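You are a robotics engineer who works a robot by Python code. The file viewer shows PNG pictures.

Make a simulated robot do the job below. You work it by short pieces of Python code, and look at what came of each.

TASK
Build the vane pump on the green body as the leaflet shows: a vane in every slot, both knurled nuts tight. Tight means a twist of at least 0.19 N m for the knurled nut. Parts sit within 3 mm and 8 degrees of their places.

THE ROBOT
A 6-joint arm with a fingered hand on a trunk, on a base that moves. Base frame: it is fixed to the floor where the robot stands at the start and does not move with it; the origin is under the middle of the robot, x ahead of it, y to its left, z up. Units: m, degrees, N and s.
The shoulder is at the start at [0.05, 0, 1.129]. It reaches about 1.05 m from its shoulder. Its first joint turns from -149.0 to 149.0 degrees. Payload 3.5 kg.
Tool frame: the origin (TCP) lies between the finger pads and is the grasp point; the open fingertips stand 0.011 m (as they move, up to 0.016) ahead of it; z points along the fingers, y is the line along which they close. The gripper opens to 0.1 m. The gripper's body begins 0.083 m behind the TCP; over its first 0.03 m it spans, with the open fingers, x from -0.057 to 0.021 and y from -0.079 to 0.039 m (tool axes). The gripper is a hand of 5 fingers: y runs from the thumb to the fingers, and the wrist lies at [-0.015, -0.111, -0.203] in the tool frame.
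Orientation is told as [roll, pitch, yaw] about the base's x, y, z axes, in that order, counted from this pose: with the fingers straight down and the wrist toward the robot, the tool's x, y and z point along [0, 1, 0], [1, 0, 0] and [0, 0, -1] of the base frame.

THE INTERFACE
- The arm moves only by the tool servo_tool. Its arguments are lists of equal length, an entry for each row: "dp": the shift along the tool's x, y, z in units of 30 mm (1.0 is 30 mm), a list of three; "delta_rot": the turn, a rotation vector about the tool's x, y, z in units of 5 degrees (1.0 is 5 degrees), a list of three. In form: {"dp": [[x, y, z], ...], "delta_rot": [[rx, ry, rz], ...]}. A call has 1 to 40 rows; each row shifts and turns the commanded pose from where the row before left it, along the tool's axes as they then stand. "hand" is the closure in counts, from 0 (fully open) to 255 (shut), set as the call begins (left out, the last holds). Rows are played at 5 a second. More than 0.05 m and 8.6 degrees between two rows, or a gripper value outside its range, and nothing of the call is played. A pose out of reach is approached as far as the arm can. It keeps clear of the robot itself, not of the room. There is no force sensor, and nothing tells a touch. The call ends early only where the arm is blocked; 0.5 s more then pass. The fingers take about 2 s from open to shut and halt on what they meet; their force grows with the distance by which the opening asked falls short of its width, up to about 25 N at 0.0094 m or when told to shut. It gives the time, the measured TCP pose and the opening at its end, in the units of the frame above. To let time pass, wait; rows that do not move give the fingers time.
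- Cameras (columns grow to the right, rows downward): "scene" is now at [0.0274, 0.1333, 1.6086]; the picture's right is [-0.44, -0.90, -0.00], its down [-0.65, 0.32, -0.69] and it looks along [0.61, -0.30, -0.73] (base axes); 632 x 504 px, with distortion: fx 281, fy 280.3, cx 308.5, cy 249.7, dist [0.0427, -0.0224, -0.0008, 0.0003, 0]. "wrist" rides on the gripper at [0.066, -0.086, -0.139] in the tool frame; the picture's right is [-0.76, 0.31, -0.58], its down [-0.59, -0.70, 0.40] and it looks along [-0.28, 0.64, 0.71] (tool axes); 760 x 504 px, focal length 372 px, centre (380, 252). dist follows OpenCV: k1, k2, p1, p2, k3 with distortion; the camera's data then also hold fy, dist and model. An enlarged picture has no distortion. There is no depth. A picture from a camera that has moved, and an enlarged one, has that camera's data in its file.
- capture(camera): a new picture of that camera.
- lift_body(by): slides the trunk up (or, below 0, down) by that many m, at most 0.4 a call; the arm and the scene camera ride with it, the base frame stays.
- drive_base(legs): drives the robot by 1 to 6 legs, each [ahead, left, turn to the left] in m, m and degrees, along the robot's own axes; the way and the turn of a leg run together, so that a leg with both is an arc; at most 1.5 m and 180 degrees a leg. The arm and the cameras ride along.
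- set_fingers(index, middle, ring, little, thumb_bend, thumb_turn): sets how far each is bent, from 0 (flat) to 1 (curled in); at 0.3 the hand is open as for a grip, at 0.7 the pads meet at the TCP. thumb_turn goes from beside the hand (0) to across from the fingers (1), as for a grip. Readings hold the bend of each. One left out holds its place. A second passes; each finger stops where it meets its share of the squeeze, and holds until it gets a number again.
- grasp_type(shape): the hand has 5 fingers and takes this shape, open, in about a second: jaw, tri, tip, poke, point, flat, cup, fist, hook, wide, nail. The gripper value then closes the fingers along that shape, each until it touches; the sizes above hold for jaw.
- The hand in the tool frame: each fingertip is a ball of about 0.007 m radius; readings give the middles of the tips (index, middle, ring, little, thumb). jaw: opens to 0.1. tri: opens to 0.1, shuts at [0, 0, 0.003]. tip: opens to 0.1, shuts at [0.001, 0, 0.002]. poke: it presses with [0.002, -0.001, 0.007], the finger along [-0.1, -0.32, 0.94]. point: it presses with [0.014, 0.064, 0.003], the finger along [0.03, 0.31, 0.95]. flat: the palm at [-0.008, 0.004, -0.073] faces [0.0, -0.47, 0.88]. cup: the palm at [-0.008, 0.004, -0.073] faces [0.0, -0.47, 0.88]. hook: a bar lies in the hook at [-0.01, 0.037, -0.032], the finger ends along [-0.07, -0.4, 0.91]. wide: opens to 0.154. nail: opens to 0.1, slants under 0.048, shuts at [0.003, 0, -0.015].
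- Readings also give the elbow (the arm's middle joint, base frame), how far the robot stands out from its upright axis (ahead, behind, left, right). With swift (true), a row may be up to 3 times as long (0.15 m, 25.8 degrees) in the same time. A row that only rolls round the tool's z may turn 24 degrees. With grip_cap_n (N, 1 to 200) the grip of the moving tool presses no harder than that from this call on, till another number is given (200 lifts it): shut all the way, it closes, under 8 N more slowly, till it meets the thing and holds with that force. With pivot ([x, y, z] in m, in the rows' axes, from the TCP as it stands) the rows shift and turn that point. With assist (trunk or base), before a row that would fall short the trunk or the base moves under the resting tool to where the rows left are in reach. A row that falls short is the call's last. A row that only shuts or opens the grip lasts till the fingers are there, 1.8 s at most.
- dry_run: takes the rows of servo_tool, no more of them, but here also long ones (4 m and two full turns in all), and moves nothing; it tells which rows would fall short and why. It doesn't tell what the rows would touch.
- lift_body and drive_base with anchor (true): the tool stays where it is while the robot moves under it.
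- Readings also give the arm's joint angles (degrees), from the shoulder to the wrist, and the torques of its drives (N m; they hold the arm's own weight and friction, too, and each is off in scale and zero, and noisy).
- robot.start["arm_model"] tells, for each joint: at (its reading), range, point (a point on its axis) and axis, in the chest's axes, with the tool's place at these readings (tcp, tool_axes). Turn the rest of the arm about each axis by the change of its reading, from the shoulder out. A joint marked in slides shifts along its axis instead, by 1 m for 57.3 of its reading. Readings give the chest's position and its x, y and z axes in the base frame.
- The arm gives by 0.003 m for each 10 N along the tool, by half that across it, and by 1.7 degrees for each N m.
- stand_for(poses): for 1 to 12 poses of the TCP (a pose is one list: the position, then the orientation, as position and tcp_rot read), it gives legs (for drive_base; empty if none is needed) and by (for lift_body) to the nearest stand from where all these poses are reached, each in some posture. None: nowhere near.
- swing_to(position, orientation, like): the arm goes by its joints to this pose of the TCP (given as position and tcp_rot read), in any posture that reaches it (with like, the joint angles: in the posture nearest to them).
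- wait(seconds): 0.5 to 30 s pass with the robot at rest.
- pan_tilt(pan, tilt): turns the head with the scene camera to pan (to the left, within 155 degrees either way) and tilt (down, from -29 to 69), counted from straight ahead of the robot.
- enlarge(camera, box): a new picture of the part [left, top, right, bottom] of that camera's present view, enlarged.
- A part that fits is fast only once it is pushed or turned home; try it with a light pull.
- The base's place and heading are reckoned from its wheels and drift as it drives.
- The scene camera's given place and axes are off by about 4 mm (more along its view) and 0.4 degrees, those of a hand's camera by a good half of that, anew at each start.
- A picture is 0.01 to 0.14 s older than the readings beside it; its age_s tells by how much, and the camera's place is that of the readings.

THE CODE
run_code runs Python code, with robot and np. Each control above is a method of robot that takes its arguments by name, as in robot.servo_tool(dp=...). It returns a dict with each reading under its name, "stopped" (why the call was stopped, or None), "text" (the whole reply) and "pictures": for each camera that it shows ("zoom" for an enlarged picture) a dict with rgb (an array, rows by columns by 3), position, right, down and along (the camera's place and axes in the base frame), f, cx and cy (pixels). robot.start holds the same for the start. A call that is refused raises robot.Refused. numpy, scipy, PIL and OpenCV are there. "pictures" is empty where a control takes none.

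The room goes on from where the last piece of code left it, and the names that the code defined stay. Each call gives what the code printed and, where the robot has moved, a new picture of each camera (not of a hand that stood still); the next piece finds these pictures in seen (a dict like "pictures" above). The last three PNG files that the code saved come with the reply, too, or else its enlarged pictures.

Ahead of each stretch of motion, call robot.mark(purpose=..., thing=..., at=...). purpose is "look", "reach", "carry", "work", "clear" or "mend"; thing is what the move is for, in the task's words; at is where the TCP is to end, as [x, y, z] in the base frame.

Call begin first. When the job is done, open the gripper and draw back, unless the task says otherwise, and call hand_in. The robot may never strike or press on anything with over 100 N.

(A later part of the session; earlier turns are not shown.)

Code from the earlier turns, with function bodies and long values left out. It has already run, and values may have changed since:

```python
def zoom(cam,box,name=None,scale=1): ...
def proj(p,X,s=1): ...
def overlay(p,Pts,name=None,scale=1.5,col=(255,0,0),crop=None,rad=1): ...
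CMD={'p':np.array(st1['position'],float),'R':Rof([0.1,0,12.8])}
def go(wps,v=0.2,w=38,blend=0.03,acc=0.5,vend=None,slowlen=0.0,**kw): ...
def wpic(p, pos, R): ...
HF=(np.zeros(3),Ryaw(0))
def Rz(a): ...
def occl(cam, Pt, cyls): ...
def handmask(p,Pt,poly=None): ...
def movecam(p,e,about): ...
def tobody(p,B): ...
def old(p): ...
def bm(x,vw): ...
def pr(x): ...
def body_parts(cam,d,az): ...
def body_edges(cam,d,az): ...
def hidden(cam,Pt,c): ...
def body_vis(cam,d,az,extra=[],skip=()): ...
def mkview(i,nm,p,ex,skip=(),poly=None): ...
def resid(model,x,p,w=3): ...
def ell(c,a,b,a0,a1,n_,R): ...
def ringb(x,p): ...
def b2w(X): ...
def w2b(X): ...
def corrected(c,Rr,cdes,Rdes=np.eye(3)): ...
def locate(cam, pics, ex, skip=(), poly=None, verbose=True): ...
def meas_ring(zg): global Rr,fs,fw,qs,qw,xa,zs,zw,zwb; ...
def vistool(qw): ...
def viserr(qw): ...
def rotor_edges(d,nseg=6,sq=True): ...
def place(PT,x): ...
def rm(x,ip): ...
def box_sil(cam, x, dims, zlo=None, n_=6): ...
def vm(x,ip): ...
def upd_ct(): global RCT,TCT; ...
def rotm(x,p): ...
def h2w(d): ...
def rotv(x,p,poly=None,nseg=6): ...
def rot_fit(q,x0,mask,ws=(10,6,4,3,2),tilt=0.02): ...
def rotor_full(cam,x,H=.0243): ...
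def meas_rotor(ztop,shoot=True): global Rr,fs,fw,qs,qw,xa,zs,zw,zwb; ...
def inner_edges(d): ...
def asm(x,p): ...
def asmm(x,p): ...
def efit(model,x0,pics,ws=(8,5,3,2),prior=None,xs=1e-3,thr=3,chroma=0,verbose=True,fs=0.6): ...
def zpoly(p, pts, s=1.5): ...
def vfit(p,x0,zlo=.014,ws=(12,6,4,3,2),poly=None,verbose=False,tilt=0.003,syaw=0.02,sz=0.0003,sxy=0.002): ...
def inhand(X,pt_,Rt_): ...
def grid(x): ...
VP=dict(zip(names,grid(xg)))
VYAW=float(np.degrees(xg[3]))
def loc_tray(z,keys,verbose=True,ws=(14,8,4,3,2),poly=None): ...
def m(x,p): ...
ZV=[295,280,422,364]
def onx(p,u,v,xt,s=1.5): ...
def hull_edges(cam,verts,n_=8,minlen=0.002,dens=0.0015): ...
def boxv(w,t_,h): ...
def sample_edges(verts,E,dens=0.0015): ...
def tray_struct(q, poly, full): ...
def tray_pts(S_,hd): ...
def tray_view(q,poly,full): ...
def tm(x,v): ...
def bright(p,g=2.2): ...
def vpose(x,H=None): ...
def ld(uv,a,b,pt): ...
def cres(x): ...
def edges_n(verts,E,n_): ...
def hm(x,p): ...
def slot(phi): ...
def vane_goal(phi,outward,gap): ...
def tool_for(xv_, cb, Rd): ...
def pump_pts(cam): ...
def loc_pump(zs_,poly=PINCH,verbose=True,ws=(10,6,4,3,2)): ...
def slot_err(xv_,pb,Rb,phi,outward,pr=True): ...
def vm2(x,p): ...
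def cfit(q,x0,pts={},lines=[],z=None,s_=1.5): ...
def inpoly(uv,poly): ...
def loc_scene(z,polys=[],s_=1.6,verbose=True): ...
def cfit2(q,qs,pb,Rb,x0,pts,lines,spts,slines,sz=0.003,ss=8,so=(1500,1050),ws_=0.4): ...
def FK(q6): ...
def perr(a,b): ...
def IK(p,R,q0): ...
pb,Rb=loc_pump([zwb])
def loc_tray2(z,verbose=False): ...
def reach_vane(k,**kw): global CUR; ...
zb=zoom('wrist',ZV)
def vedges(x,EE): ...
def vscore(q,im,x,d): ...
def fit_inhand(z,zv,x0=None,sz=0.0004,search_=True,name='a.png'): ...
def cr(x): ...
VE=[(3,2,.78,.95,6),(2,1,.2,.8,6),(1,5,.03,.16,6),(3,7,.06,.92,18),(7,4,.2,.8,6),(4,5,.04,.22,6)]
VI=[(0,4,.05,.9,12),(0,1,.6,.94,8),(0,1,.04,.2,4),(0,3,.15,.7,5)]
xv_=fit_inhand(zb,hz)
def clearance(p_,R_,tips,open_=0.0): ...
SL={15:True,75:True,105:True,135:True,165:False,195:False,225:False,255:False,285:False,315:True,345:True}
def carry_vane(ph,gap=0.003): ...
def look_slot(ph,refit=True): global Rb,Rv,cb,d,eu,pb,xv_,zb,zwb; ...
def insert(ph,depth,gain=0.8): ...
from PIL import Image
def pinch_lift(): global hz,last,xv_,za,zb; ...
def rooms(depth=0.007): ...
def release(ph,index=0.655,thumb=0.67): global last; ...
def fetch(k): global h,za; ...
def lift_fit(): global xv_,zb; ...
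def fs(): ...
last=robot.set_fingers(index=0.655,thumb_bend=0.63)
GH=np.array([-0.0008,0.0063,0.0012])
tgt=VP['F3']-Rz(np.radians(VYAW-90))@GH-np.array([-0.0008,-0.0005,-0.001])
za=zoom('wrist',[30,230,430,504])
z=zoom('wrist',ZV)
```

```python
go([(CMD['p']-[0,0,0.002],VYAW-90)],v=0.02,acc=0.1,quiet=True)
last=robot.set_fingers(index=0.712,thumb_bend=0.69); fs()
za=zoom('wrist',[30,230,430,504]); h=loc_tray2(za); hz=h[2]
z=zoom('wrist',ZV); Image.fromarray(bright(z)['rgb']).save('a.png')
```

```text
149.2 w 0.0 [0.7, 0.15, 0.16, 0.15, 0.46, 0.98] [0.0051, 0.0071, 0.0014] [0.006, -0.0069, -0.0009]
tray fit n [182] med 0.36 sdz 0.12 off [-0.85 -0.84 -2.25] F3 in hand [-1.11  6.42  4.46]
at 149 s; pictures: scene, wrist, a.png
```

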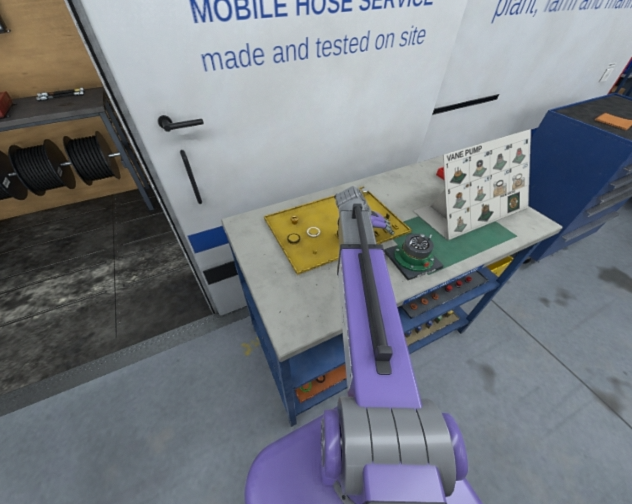

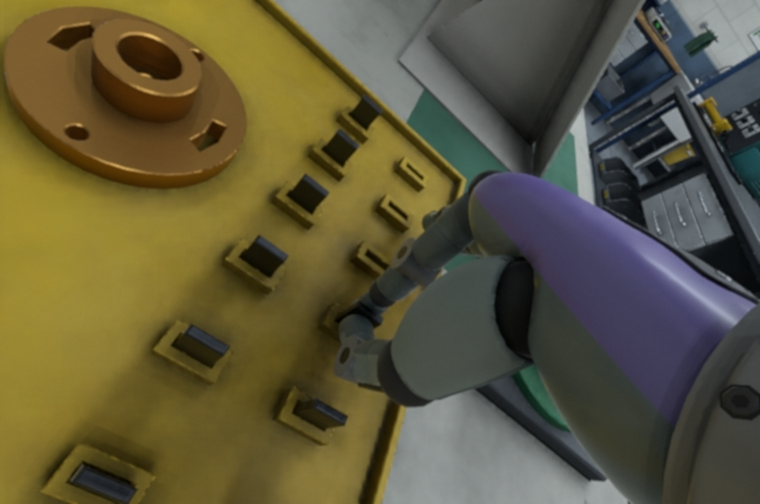

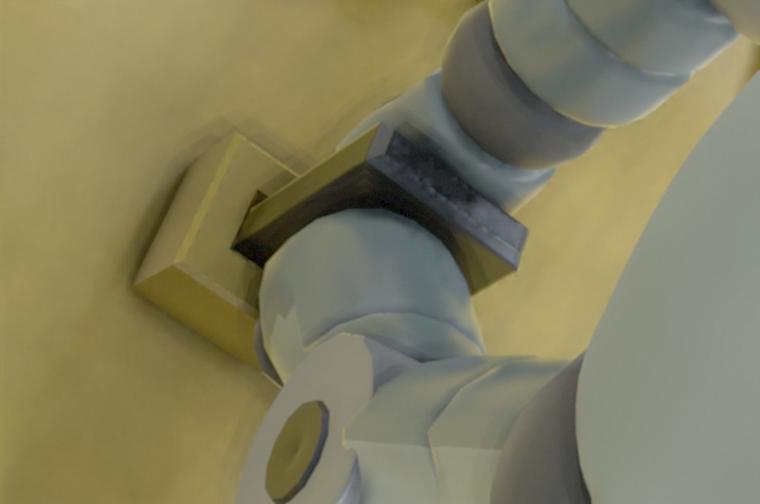

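```python
lift_fit(); rooms(0.006)
```

```text
w 0.0 [0.0051, 0.0071, 0.0014] [0.0089, -0.0069, -0.001]
score 0.92 vane in hand [2.   6.   4.55] [13.7  3.3 63.6] n [67] med 0.30 sdz 0.31
75 True [ -3.3 -13.7  21.2] {} open3 {'th-ring': 3.4}
105 True [ -3.3 -13.7  51.2] {'ix-stL': 1.2, 'ix2-stL': 1.4} open3 {'th-ring': 3.4, 'ix-stL': -0.3, 'ix2-stL': 0.7}
135 True [ -3.3 -13.7  81.2] {} open3 {'th-ring': 3.4}
165 False [ -3.3 -13.7 -68.8] {} open3 {'th-ring': 3.4}
195 False [ -3.3 -13.7 -38.8] {} open3 {'th-ring': 3.4}
225 False [ -3.3 -13.7  -8.8] {} open3 {'th-ring': 3.4}
255 False [ -3.3 -13.7  21.2] {} open3 {'th-ring': 3.4}
285 False [ -3.3 -13.7  51.2] {'th-stR': 0.7, 'hubA-stR': 3.9} open3 {'th-stR': 0.7, 'th-ring': 3.4}
315 True [ -3.3 -13.7 -98.8] {} open3 {'th-ring': 3.4}
at 151 s; pictures: scene, wrist, a.png
```

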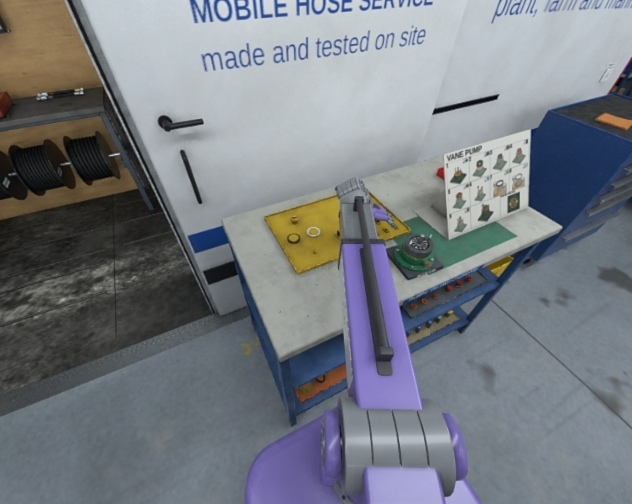

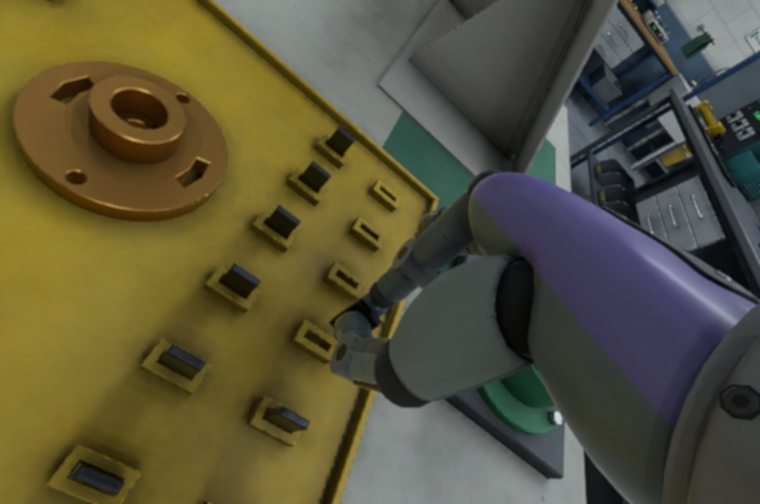

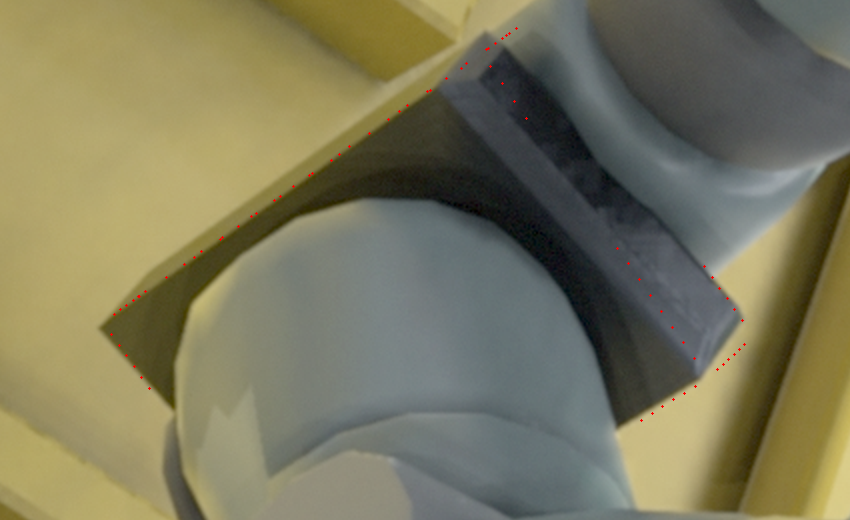

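```python
from scipy.optimize import least_squares
q=wpic(zb,*HF)
print(((proj(q,vpose(xv_))*2)-[300,180]).round(0))
def fit_corners(z,zv,pts,x0):
    q=wpic(z,*HF); ids=list(pts); uv=(np.array([pts[i] for i in ids],float)+[300,180])/2
    o=least_squares(lambda x:np.r_[(proj(q,vpose(x)[ids])-uv).ravel(),(x[2]-zv)/0.0002],x0,x_scale=[.001]*3+[.03]*3)
    print('corner res',o.fun.round(1)); return o.x
x1=fit_corners(zb,hz,{0:(440,90),1:(698,378),2:(742,318),3:(482,32),4:(100,328),7:(150,272)},xv_)
print((x1[:3]*1e3).round(2),np.degrees(x1[3:]).round(1))
xv_=fit_inhand(zb,hz,x0=x1,search_=False); rooms(0.006)
```

```text
[[482.  54.]
 [709. 379.]
 [754. 337.]
 [531.  19.]
 [104. 323.]
 [313. 626.]
 [362. 583.]
 [156. 285.]]
corner res [-1.6 -0.8  1.1  0.   0.   0.3  0.8  0.7  0.3 -0.6 -0.5  0.3 -0.2]
[1.07 6.9  4.41] [ 7.5  2.  73.7]
vane in hand [0.72 7.16 4.95] [ 7.7  2.1 73.4] n [73] med 0.15 sdz 0.23
75 True [-0.2 -8.  10.9] {} open3 {}
105 True [-0.2 -8.  40.9] {'ix-stL': 3.1, 'ix2-stL': 3.0} open3 {'ix-stL': 2.7, 'ix2-stL': 2.9}
135 True [-0.2 -8.  70.9] {} open3 {'ix-stL': 3.1, 'ix2-stL': 2.7}
165 False [ -0.2  -8.  -79.1] {} open3 {}
195 False [ -0.2  -8.  -49.1] {} open3 {}
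225 False [ -0.2  -8.  -19.1] {} open3 {'ix2-stR': 3.8}
255 False [-0.2 -8.  10.9] {} open3 {}
285 False [-0.2 -8.  40.9] {'th-stR': 2.1} open3 {'th-stR': 2.3}
315 True [  -0.2   -8.  -109.1] {} open3 {'ix-stR': 2.6, 'ix2-stR': 2.3}
at 151 s; pictures: a.png
```

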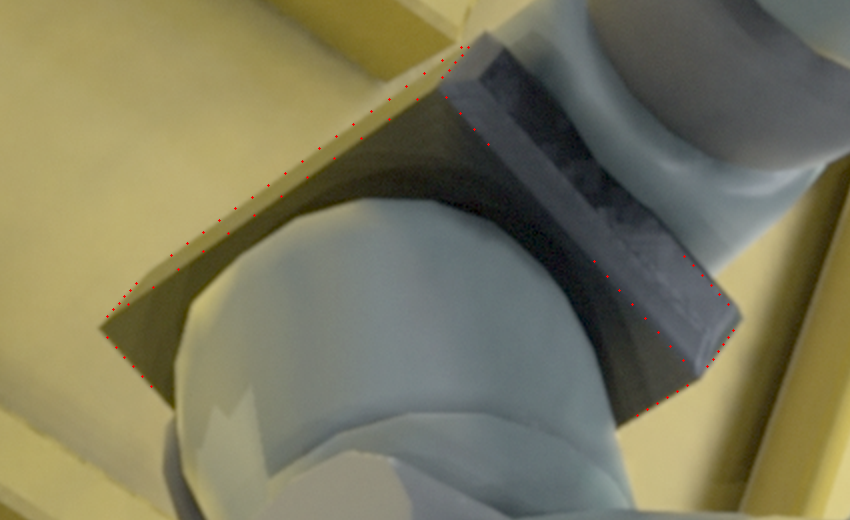

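```python
carry_vane(315); look_slot(315); fs()
x2=fit_inhand(zb,xv_[2],x0=xv_,search_=False,name=None); slot_err(x2,pb,Rb,315,SL[315]);
```

```text
t=153.2 rows=11 pos=[0.6633, -0.2062, 0.9824] rot=[-0.3, -8.1, -109.1] err_mm=[-1.   0.2  0.8] err_deg=[-0.08  0.1   0.04] w=0.0 stop=None
   q=[36.8, 93.7, 0.0, 6.2, -44.9, -89.4, 83.7] tq=[0.15, 21.79, 0.4, 0.99, -0.95, 0.31, 0.04] chestz=1.1292
pump fit n [184] med 0.43 sd [0.11 0.06 0.14] off [-1.85  0.73  1.02]
slot 315: radial -1.23 tang -0.43 gap 3.13 mm; tilt_u -0.1 tilt_t -0.1 yaw -0.1
153.2 w 0.0 [0.7, 0.15, 0.16, 0.15, 0.47, 0.97] [0.0051, 0.0071, 0.0014] [0.0089, -0.0069, -0.001]
vane in hand [0.67 7.3  4.97] [ 7.5  2.1 72.8] n [73] med 0.16 sdz 0.24
slot 315: radial -1.08 tang -0.44 gap 3.14 mm; tilt_u -0.3 tilt_t -0.2 yaw -0.7
at 153 s; pictures: scene, wrist, a.png, b.png
```

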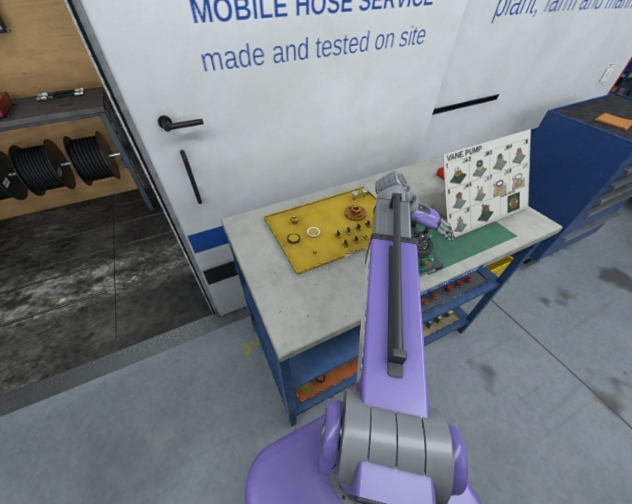

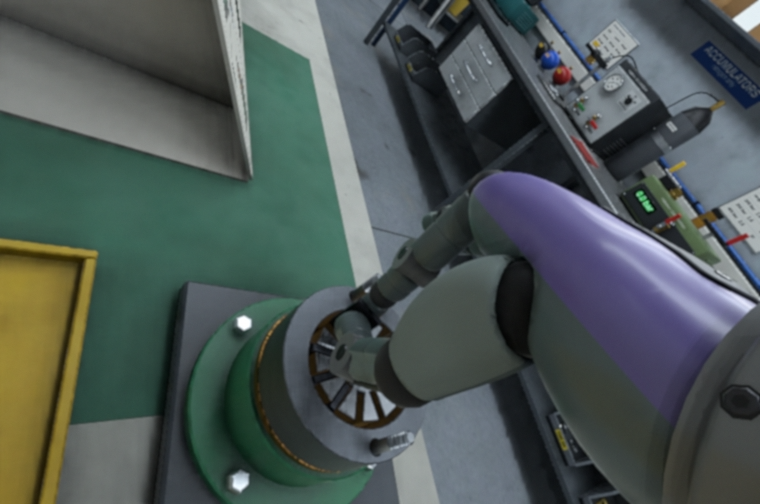

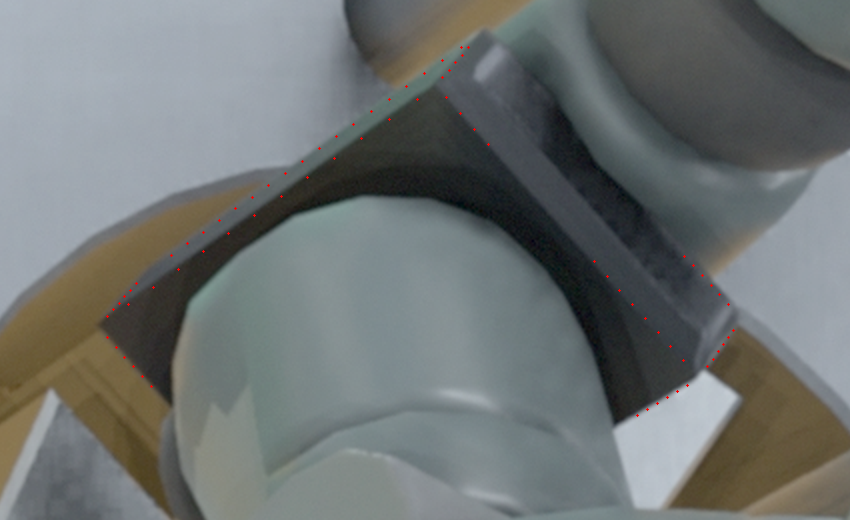

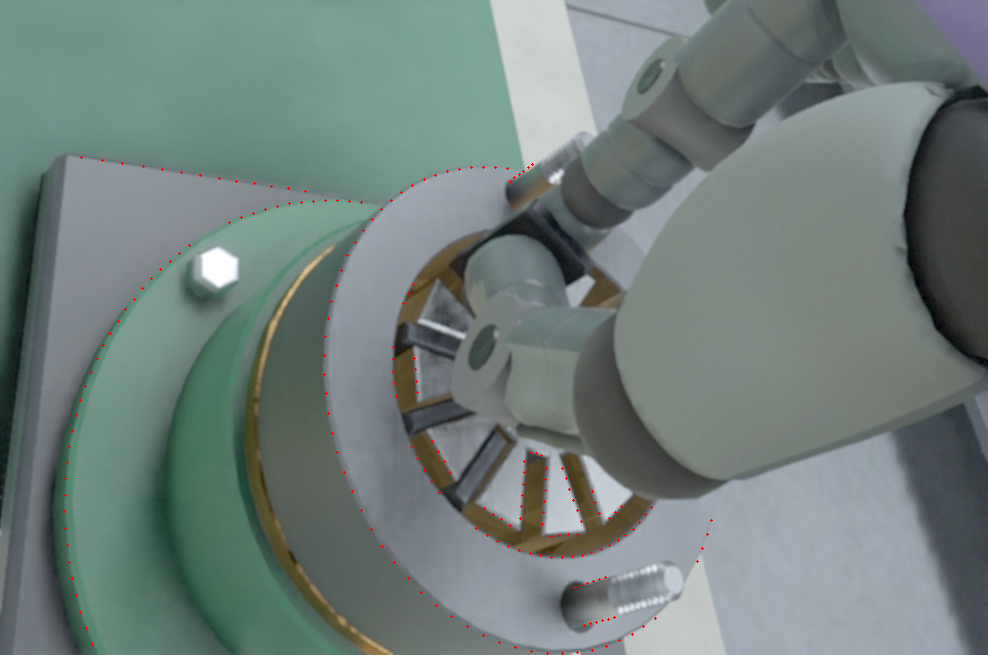

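```python
xv_=x2; cb,Rv,d,eu=slot_err(xv_,pb,Rb,315,SL[315],pr=False)
insert(315,0.006); look_slot(315); fs()
x2=fit_inhand(zb,xv_[2],x0=xv_,search_=False,name=None); slot_err(x2,pb,Rb,315,SL[315]);
```

```text
t=154.6 rows=5 pos=[0.6643, -0.2054, 0.9723] rot=[-0.3, -8.1, -109.1] err_mm=[-0.9  1.2 -0.2] err_deg=[-0.08  0.1   0.04] w=0.0 stop=None
   q=[36.8, 92.8, 0.0, 6.3, -44.9, -88.7, 84.4] tq=[0.52, 21.81, 0.46, 1.26, -0.93, 0.26, -0.03] chestz=1.1292
pump fit n [154] med 0.37 sd [0.1  0.05 0.14] off [-1.77  0.52  0.54]
slot 315: radial -0.08 tang -0.23 gap -6.51 mm; tilt_u -0.4 tilt_t 0.0 yaw -0.8
154.6 w 0.0 [0.7, 0.15, 0.16, 0.15, 0.47, 0.97] [0.0051, 0.0071, 0.0014] [0.0089, -0.0069, -0.001]
vane in hand [0.67 7.33 4.98] [ 7.4  2.2 72.7] n [69] med 0.22 sdz 0.24
slot 315: radial -0.08 tang -0.27 gap -6.49 mm; tilt_u -0.5 tilt_t 0.1 yaw -0.8
at 155 s; pictures: scene, wrist, a.png, b.png
```

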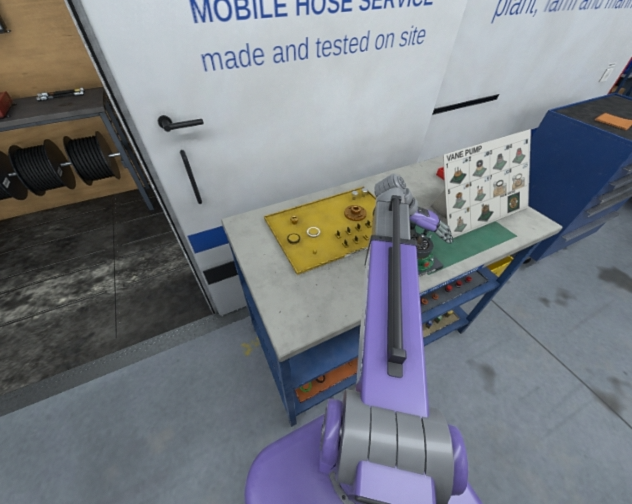

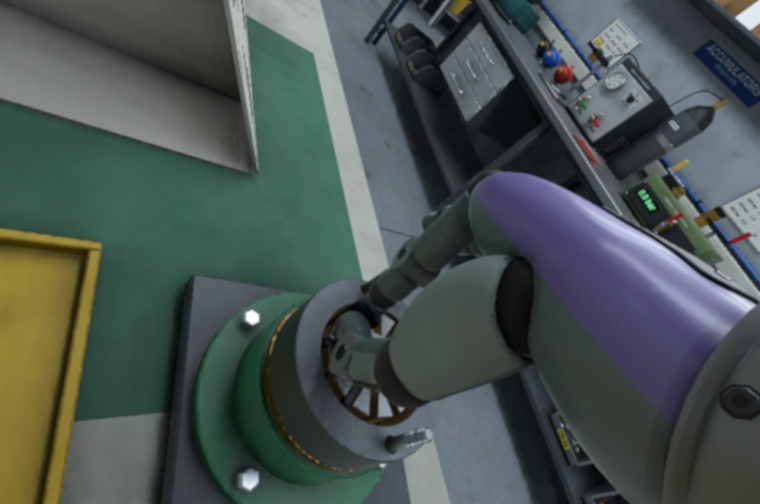

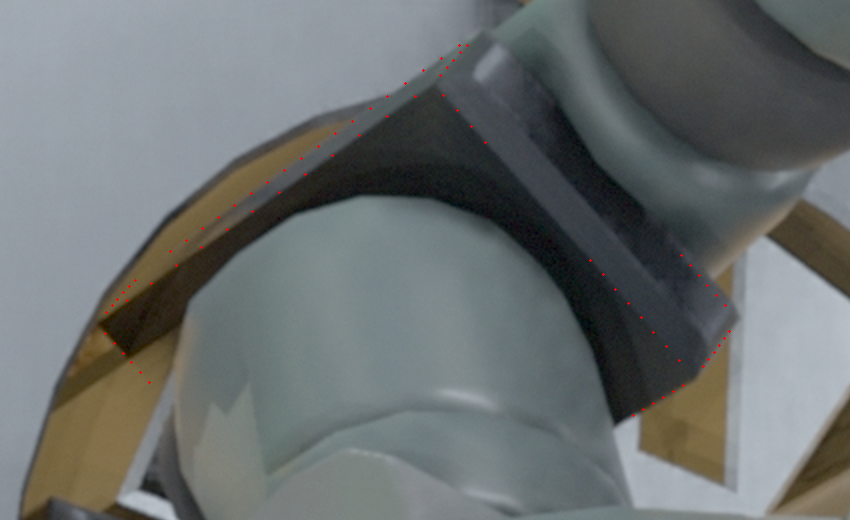

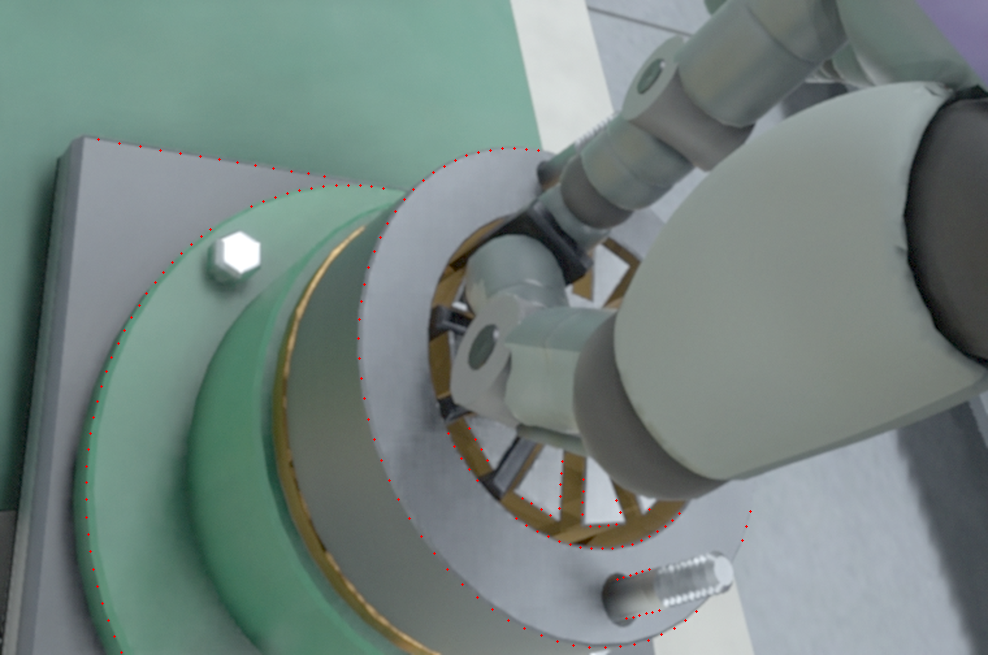

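```python
release(315,index=0.665,thumb=0.63); fs()
```

```text
0.0165 [0.0052, 0.0112, 0.0034] [0.0066, -0.0191, 0.0006]
155.8 w 0.0165 [0.68, 0.15, 0.16, 0.15, 0.46, 0.97] [0.0052, 0.0112, 0.0034] [0.0066, -0.0191, 0.0006]
at 156 s; pictures: scene, wrist, a.png
```

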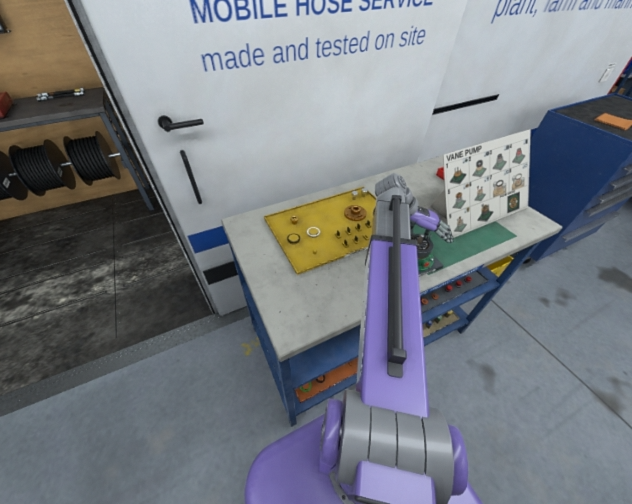

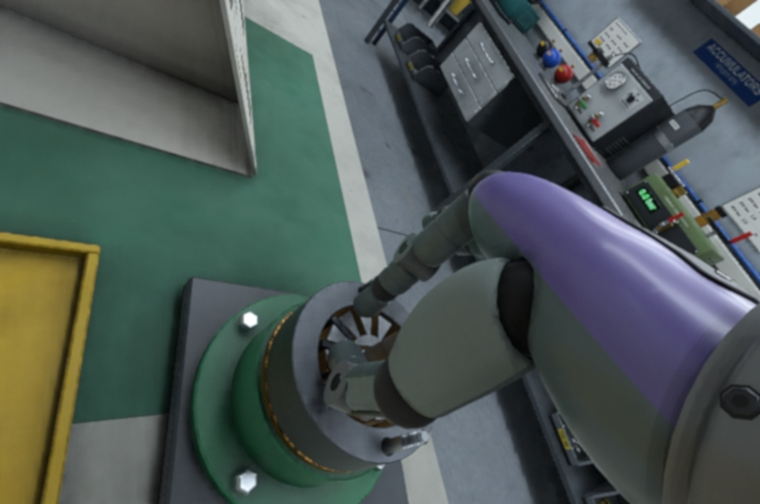

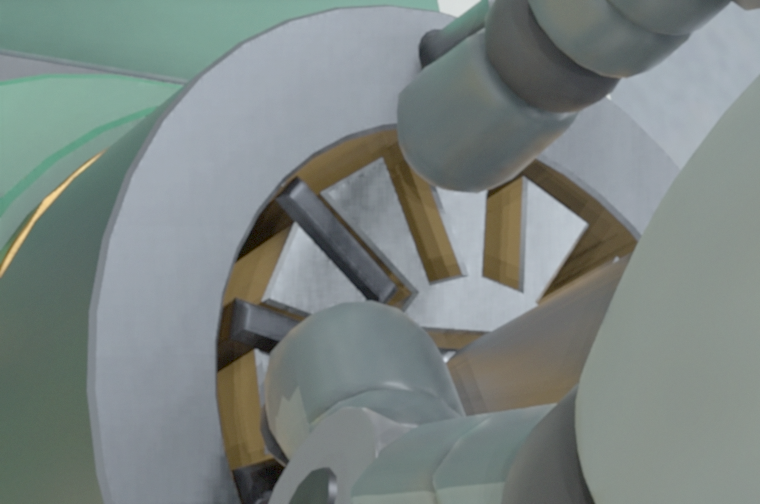

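```python
GH=np.array([-0.0008,0.0063,0.0022]); OFF_T=np.array([-0.0011,-0.0005,-0.0007])
def guess():
    a,b=np.array(last['fingertips'][0]),np.array(last['fingertips'][4]); n=(a-b)[[1,0,2]]*[1,1,-1]; m=((a+b)/2)[[1,0,2]]*[1,1,-1]
    tl=np.arctan2(-n[2],np.hypot(n[0],n[1]))*0.8
    return np.array([m[0]+np.tan(tl)*(hz-m[2]),m[1]-0.0002,hz,tl,0,np.pi/2+np.arctan2(n[1],n[0])])
def fit_held():
    global zb,xv_
    zb=zoom('wrist',ZV); g=guess()
    xa=fit_inhand(zb,hz,x0=g,name=None); sa=(efit.n[0],efit.med)
    g[2]=hz; xb=fit_inhand(zb,hz,x0=g,search_=False,name=None); sb=(efit.n[0],efit.med)
    xv_=xa if sa[0]-40*sa[1]>=sb[0]-40*sb[1] else xb
    overlay(bright(wpic(zb,*HF)),vedges(xv_,VE+VI)[0],'a.png',scale=2,crop=(300,180,1150,700)); print('taken',(xv_[:3]*1e3).round(2),np.degrees(xv_[3:]).round(1))
def lift_fit():
    robot.mark(purpose='carry',thing='vane out of its pocket',at=list(CMD['p']+[0,0,0.03]))
    go([(CMD['p']+[0,0,0.03],VYAW-90)],v=0.06,acc=0.15,quiet=True); fs(); fit_held()
def pinch_lift():
    global last,za,hz
    last=robot.set_fingers(index=0.709,thumb_bend=0.682); fs()
    za=zoom('wrist',[30,230,430,504]); hz=loc_tray2(za)[2]
    gp=last['fingertips'][0][1]-last['fingertips'][4][1]
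    if gp>0.0172: print('grip too light',gp); z=zoom('wrist',ZV); Image.fromarray(bright(z)['rgb']).save('a.png'); return False
    lift_fit(); return True
def fetch(k):
    global za,h
    reach_vane(k,quiet=True)
    tp=last['fingertips']; fs(); print('stopped',last['stopped'])
    za=zoom('wrist',[30,230,430,504]); h=loc_tray2(za)
    ci=tp[0][1]-0.0072-(h[0]+0.0019); ct=(h[0]-0.0019)-(tp[4][1]+0.0072)
    print('clear index %.1f thumb %.1f'%(ci*1e3,ct*1e3))
    ok=abs(h[1]-0.0063)<0.0018 and 0.0012<h[2]<0.0048 and ci>0 and ct>0 and abs(h[0]+0.0005)<0.002
    if not ok: zoom('wrist',ZV,'a.png'); print('CHECK'); return False
    return pinch_lift()
if fetch('F2'): rooms(0.006)
```

```text
158.4 w 0.0235 [0.68, 0.15, 0.16, 0.15, 0.47, 0.98] [0.0068, 0.0115, 0.0027] [0.0039, -0.0278, 0.0023]
stopped None
tray fit n [125] med 0.35 sdz 0.18 off [-0.47 -0.03 -0.67] F2 in hand [-0.45  5.58  2.17]
clear index 2.9 thumb 18.2
159.7 w 0.0017 [0.7, 0.15, 0.16, 0.15, 0.45, 0.98] [0.0054, 0.0085, 0.0022] [0.0067, -0.0085, -0.0004]
tray fit n [142] med 0.30 sdz 0.15 off [-0.57 -0.24 -0.67] F2 in hand [-0.64  5.72  2.18]
161.0 w 0.0013 [0.7, 0.15, 0.16, 0.15, 0.45, 0.97] [0.0058, 0.007, 0.0024] [0.0083, -0.008, -0.0008]
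score 0.93 vane in hand [-0.54  6.19  2.55] [ 4.4  1.1 79.1] n [77] med 0.29 sdz 0.25
vane in hand [-0.27  6.86  2.3 ] [ 9.4 -0.2 81.5] n [45] med 0.49 sdz 0.31
taken [-0.54  6.19  2.55] [ 4.4  1.1 79.1]
75 True [ 0.2 -4.5  5. ] {'th-stL': 3.5} open3 {'th-stL': 3.9}
105 True [ 0.2 -4.5 35. ] {'ix-stL': 2.4, 'ix2-stL': 2.8} open3 {'ix-stL': 2.3, 'ix2-stL': 3.3}
135 True [ 0.2 -4.5 65. ] {} open3 {'ix-stL': 2.0, 'ix2-stL': 1.6}
165 False [  0.2  -4.5 -85. ] {} open3 {}
195 False [  0.2  -4.5 -55. ] {} open3 {}
225 False [  0.2  -4.5 -25. ] {} open3 {'ix-stR': 3.4, 'ix2-stR': 3.1}
255 False [ 0.2 -4.5  5. ] {} open3 {}
285 False [ 0.2 -4.5 35. ] {'th-stR': 3.9} open3 {}
at 161 s; pictures: scene, wrist, a.png
```

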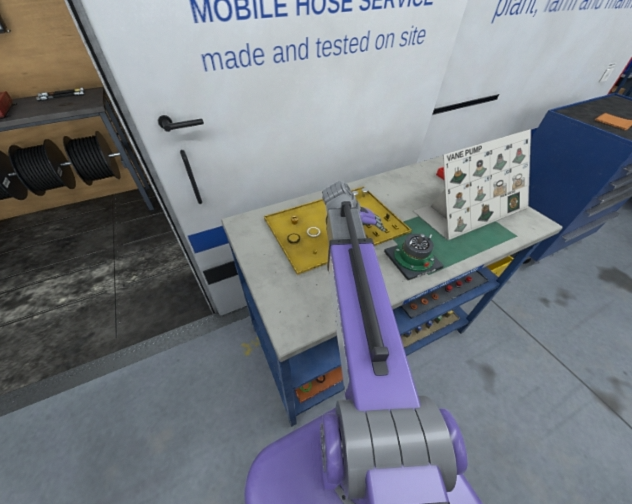

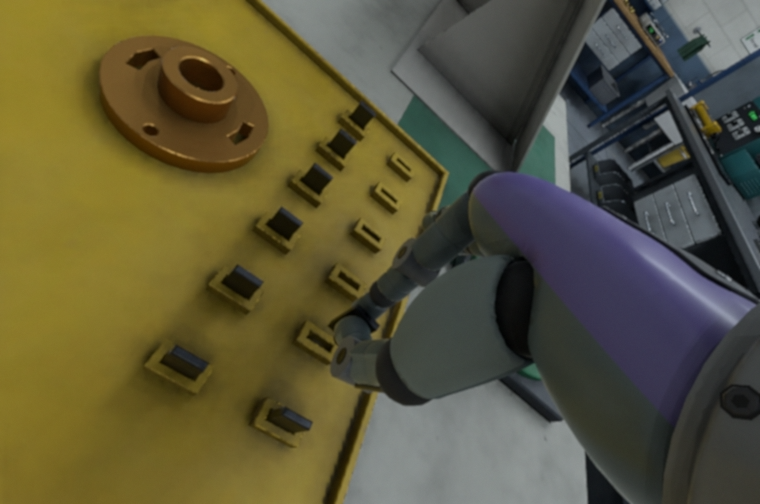

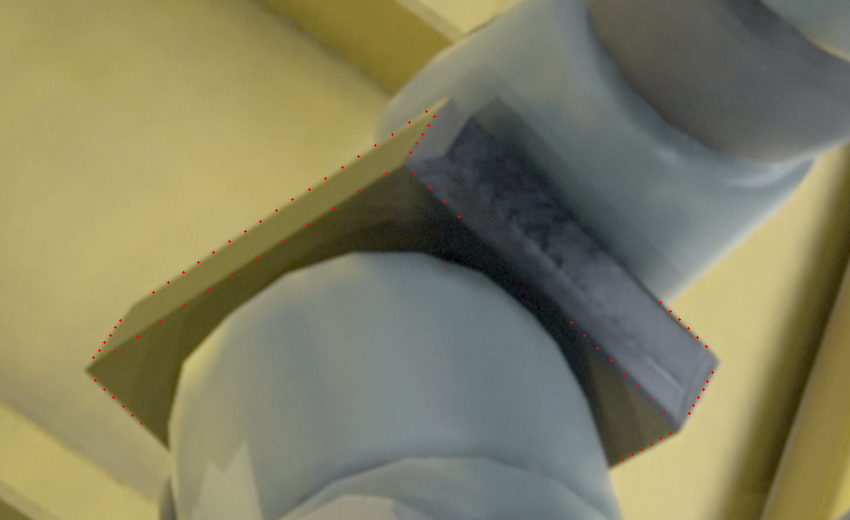

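```python
def hover(ph):
    global xv_,cb,Rv,d,eu
    carry_vane(ph); look_slot(ph); fs()
    xv_=fit_inhand(zb,xv_[2],x0=xv_,search_=False,name='a.png'); cb,Rv,d,eu=slot_err(xv_,pb,Rb,ph,SL[ph])
def sink(ph,depth=0.006):
    insert(ph,depth); look_slot(ph); fs()
    x2=fit_inhand(zb,xv_[2],x0=xv_,search_=False,name=None); return slot_err(x2,pb,Rb,ph,SL[ph])[2],x2
hover(225)
```

```text
t=164.0 rows=13 pos=[0.6382, -0.22, 0.9836] rot=[-0.2, -4.5, -25.2] err_mm=[-0.5 -0.2 -0.5] err_deg=[-0.36  0.2  -0.27] w=0.0012 stop=None
   q=[57.0, 95.5, 0.0, 1.2, 15.0, -56.5, -22.9] tq=[0.28, 19.28, 0.28, 1.11, 0.32, 1.18, 0.02] chestz=1.1288
pump fit n [326] med 0.32 sd [0.05 0.05 0.09] off [-1.65 -0.02 -0.15]
slot 225: radial 1.01 tang -0.61 gap 1.91 mm; tilt_u -0.1 tilt_t 0.4 yaw -0.2
164.0 w 0.0012 [0.7, 0.15, 0.16, 0.15, 0.45, 0.97] [0.0058, 0.007, 0.0024] [0.0083, -0.008, -0.0008]
vane in hand [-0.43  6.22  2.45] [ 5.3  1.1 78. ] n [77] med 0.44 sdz 0.29
slot 225: radial 0.93 tang -0.86 gap 1.82 mm; tilt_u 0.8 tilt_t 0.3 yaw -1.3
at 164 s; pictures: scene, wrist, b.png, a.png
```

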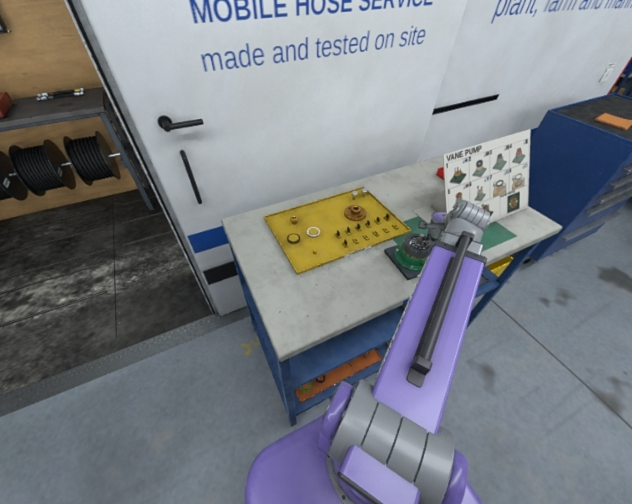

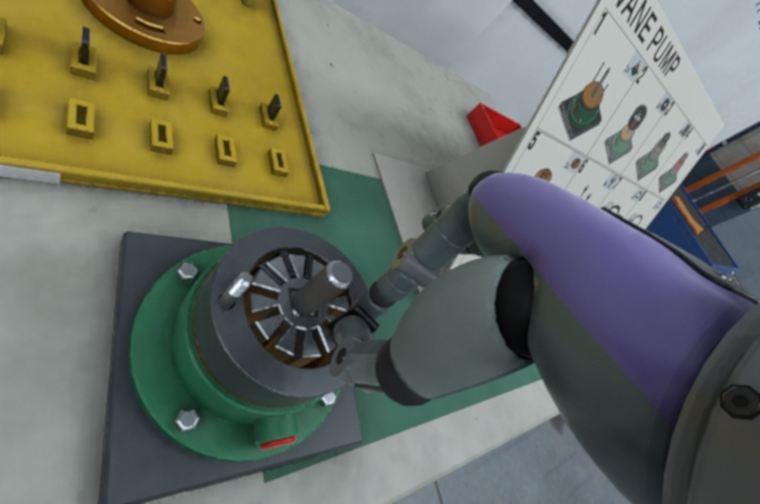

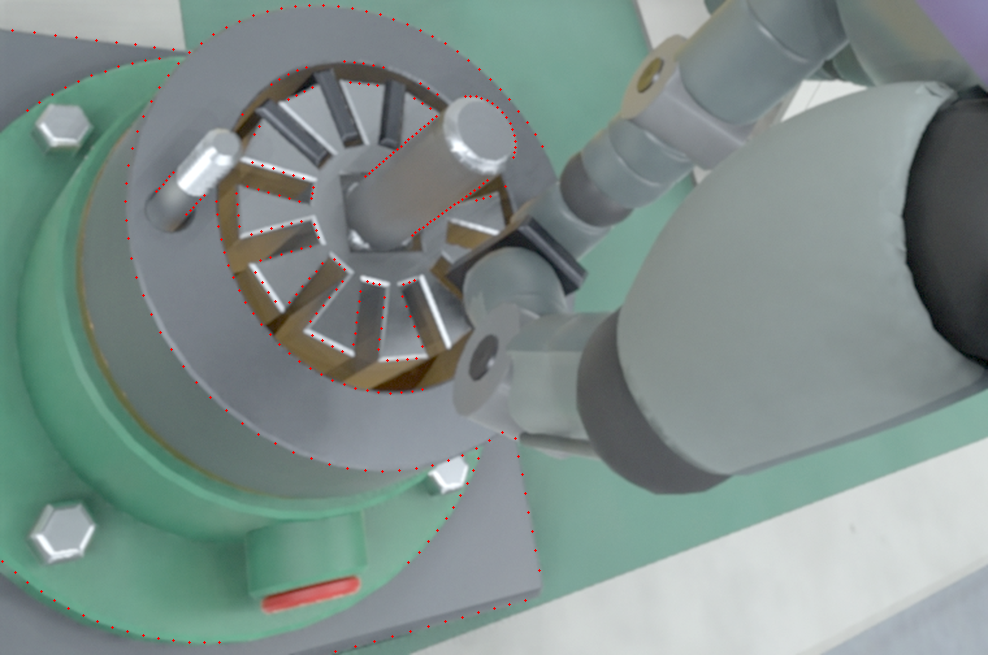

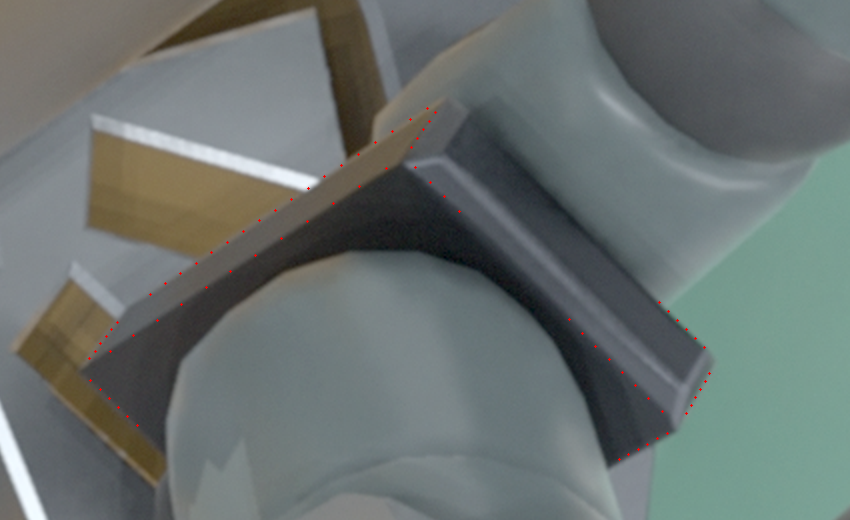

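```python
dd,x2=sink(225)
```

```text
t=165.2 rows=5 pos=[0.6389, -0.2201, 0.976] rot=[-0.1, -4.4, -25.2] err_mm=[-0.8 -0.5 -0.2] err_deg=[-0.23  0.25 -0.26] w=0.0012 stop=None
   q=[56.8, 94.7, 0.0, 1.3, 14.9, -55.7, -22.9] tq=[0.42, 19.1, 0.63, 1.46, 0.31, 1.15, -0.02] chestz=1.1288
pump fit n [298] med 0.34 sd [0.05 0.05 0.09] off [-0.47  0.43  0.76]
slot 225: radial -0.86 tang 0.51 gap -5.09 mm; tilt_u 0.8 tilt_t 0.4 yaw -1.2
165.2 w 0.0012 [0.7, 0.15, 0.16, 0.15, 0.45, 0.97] [0.0058, 0.007, 0.0024] [0.0083, -0.008, -0.0008]
vane in hand [-0.34  6.19  2.35] [ 5.9  0.7 78.4] n [73] med 0.44 sdz 0.28
slot 225: radial -1.01 tang 0.36 gap -5.19 mm; tilt_u 1.4 tilt_t -0.1 yaw -0.8
at 165 s; pictures: scene, wrist, a.png, b.png
```

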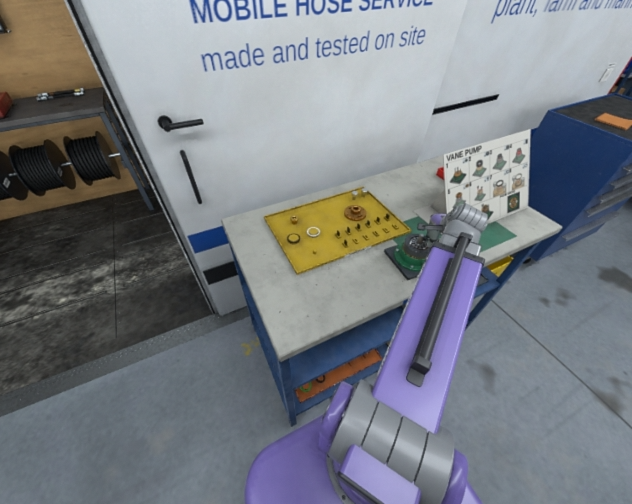

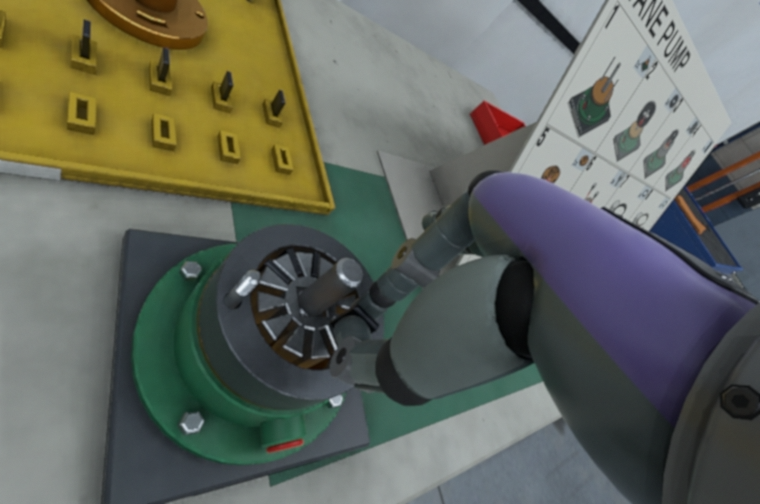

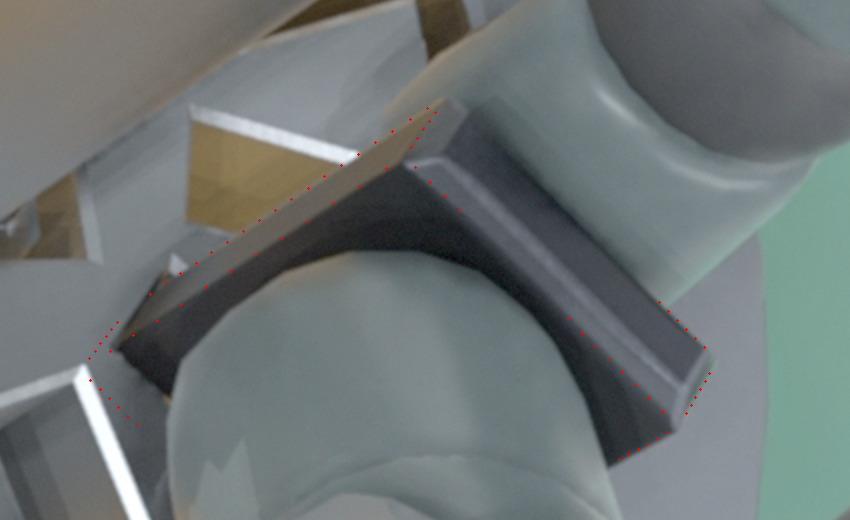

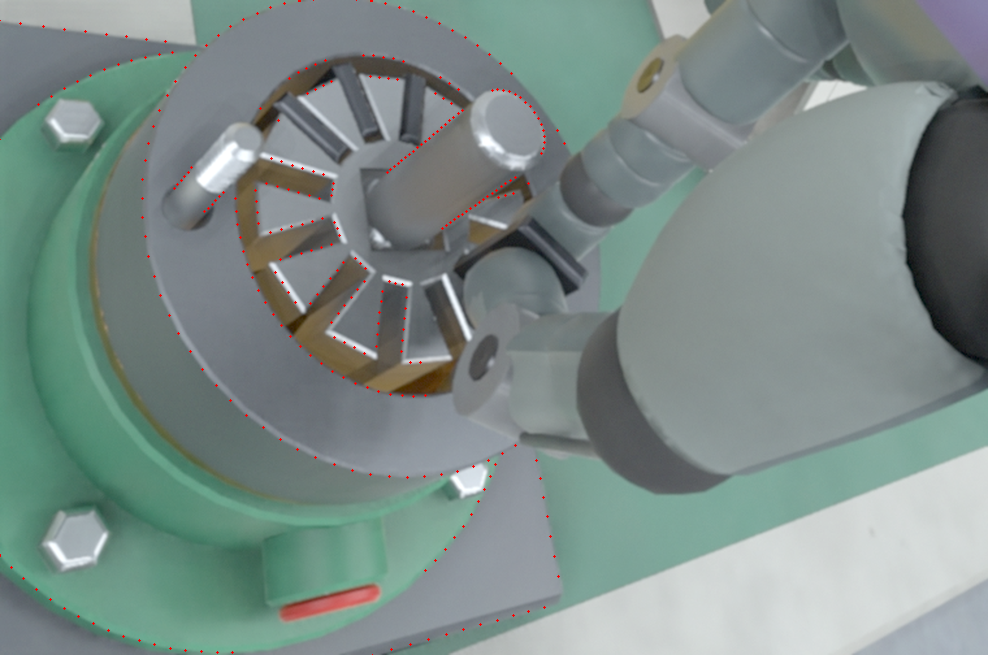

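```python
release(225,index=0.665,thumb=0.65); fs()
OFF_B=np.array([-0.00115,0.0003,0.0006])
insert.__defaults__=(0.55,)
```

```text
0.0185 [0.006, 0.0119, 0.0024] [0.0059, -0.0206, 0.0022]
166.2 w 0.0185 [0.66, 0.15, 0.16, 0.15, 0.46, 0.97] [0.006, 0.0119, 0.0024] [0.0059, -0.0206, 0.0022]
at 166 s; pictures: scene, wrist, a.png
```

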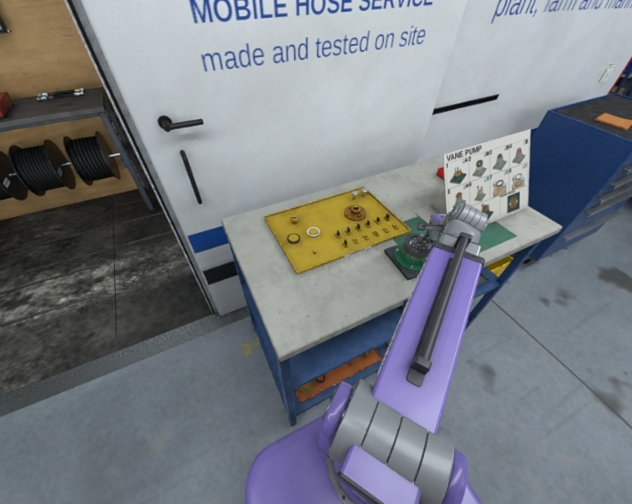

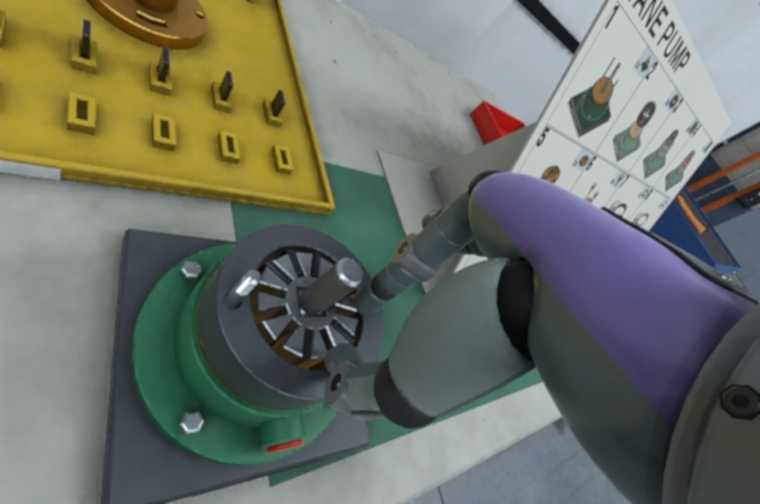

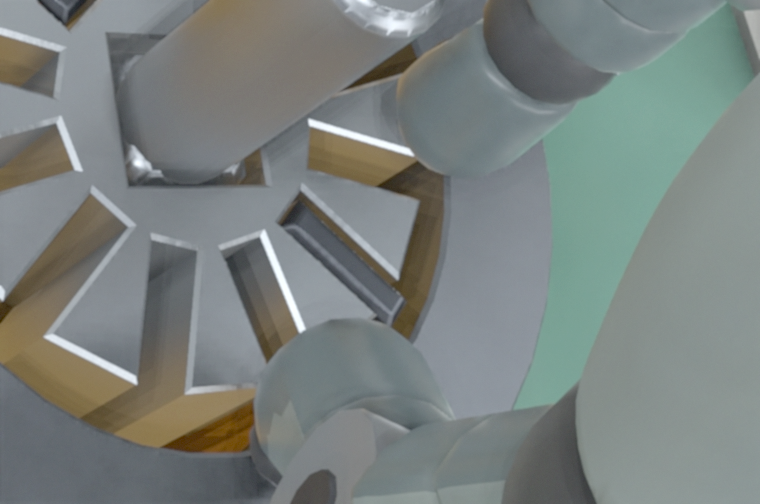

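```python
if fetch('F1'): rooms(0.006)
```

```text
169.5 w 0.0183 [0.66, 0.15, 0.16, 0.15, 0.46, 0.97] [0.006, 0.0119, 0.0024] [0.0059, -0.0206, 0.0022]
stopped None
tray fit n [64] med 0.38 sdz 0.37 off [-0.6   0.16 -2.12] F1 in hand [-0.26  5.67  3.62]
clear index 3.1 thumb 11.2
170.7 w 0.0012 [0.7, 0.15, 0.16, 0.15, 0.46, 0.98] [0.0053, 0.0077, 0.0018] [0.0073, -0.0077, -0.0012]
tray fit n [63] med 0.41 sdz 0.37 off [-0.74  0.44 -2.12] F1 in hand [0.04 5.75 3.62]
172.4 w 0.0009 [0.71, 0.15, 0.16, 0.15, 0.47, 0.96] [0.0049, 0.006, 0.0019] [0.0085, -0.0083, -0.0012]
score 0.86 vane in hand [-0.34  6.01  3.95] [ 4.8  1.4 75.3] n [76] med 0.27 sdz 0.27
vane in hand [-0.49  6.59  3.64] [ 9.   1.1 76.2] n [32] med 0.24 sdz 0.32
taken [-0.34  6.01  3.95] [ 4.8  1.4 75.3]
75 True [ 0.1 -5.   8.8] {'th-stL': 3.6} open3 {}
105 True [ 0.1 -5.  38.8] {'ix-stL': 2.5, 'ix2-stL': 2.5} open3 {'ix-stL': 2.2, 'ix2-stL': 2.5}
135 True [ 0.1 -5.  68.8] {} open3 {'ix-stL': 2.8, 'ix2-stL': 2.3}
165 False [  0.1  -5.  -81.2] {} open3 {}
195 False [  0.1  -5.  -51.2] {} open3 {}
255 False [ 0.1 -5.   8.8] {} open3 {}
285 False [ 0.1 -5.  38.8] {'th-stR': 3.4} open3 {'th-stR': 3.6}
at 172 s; pictures: scene, wrist, a.png
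```

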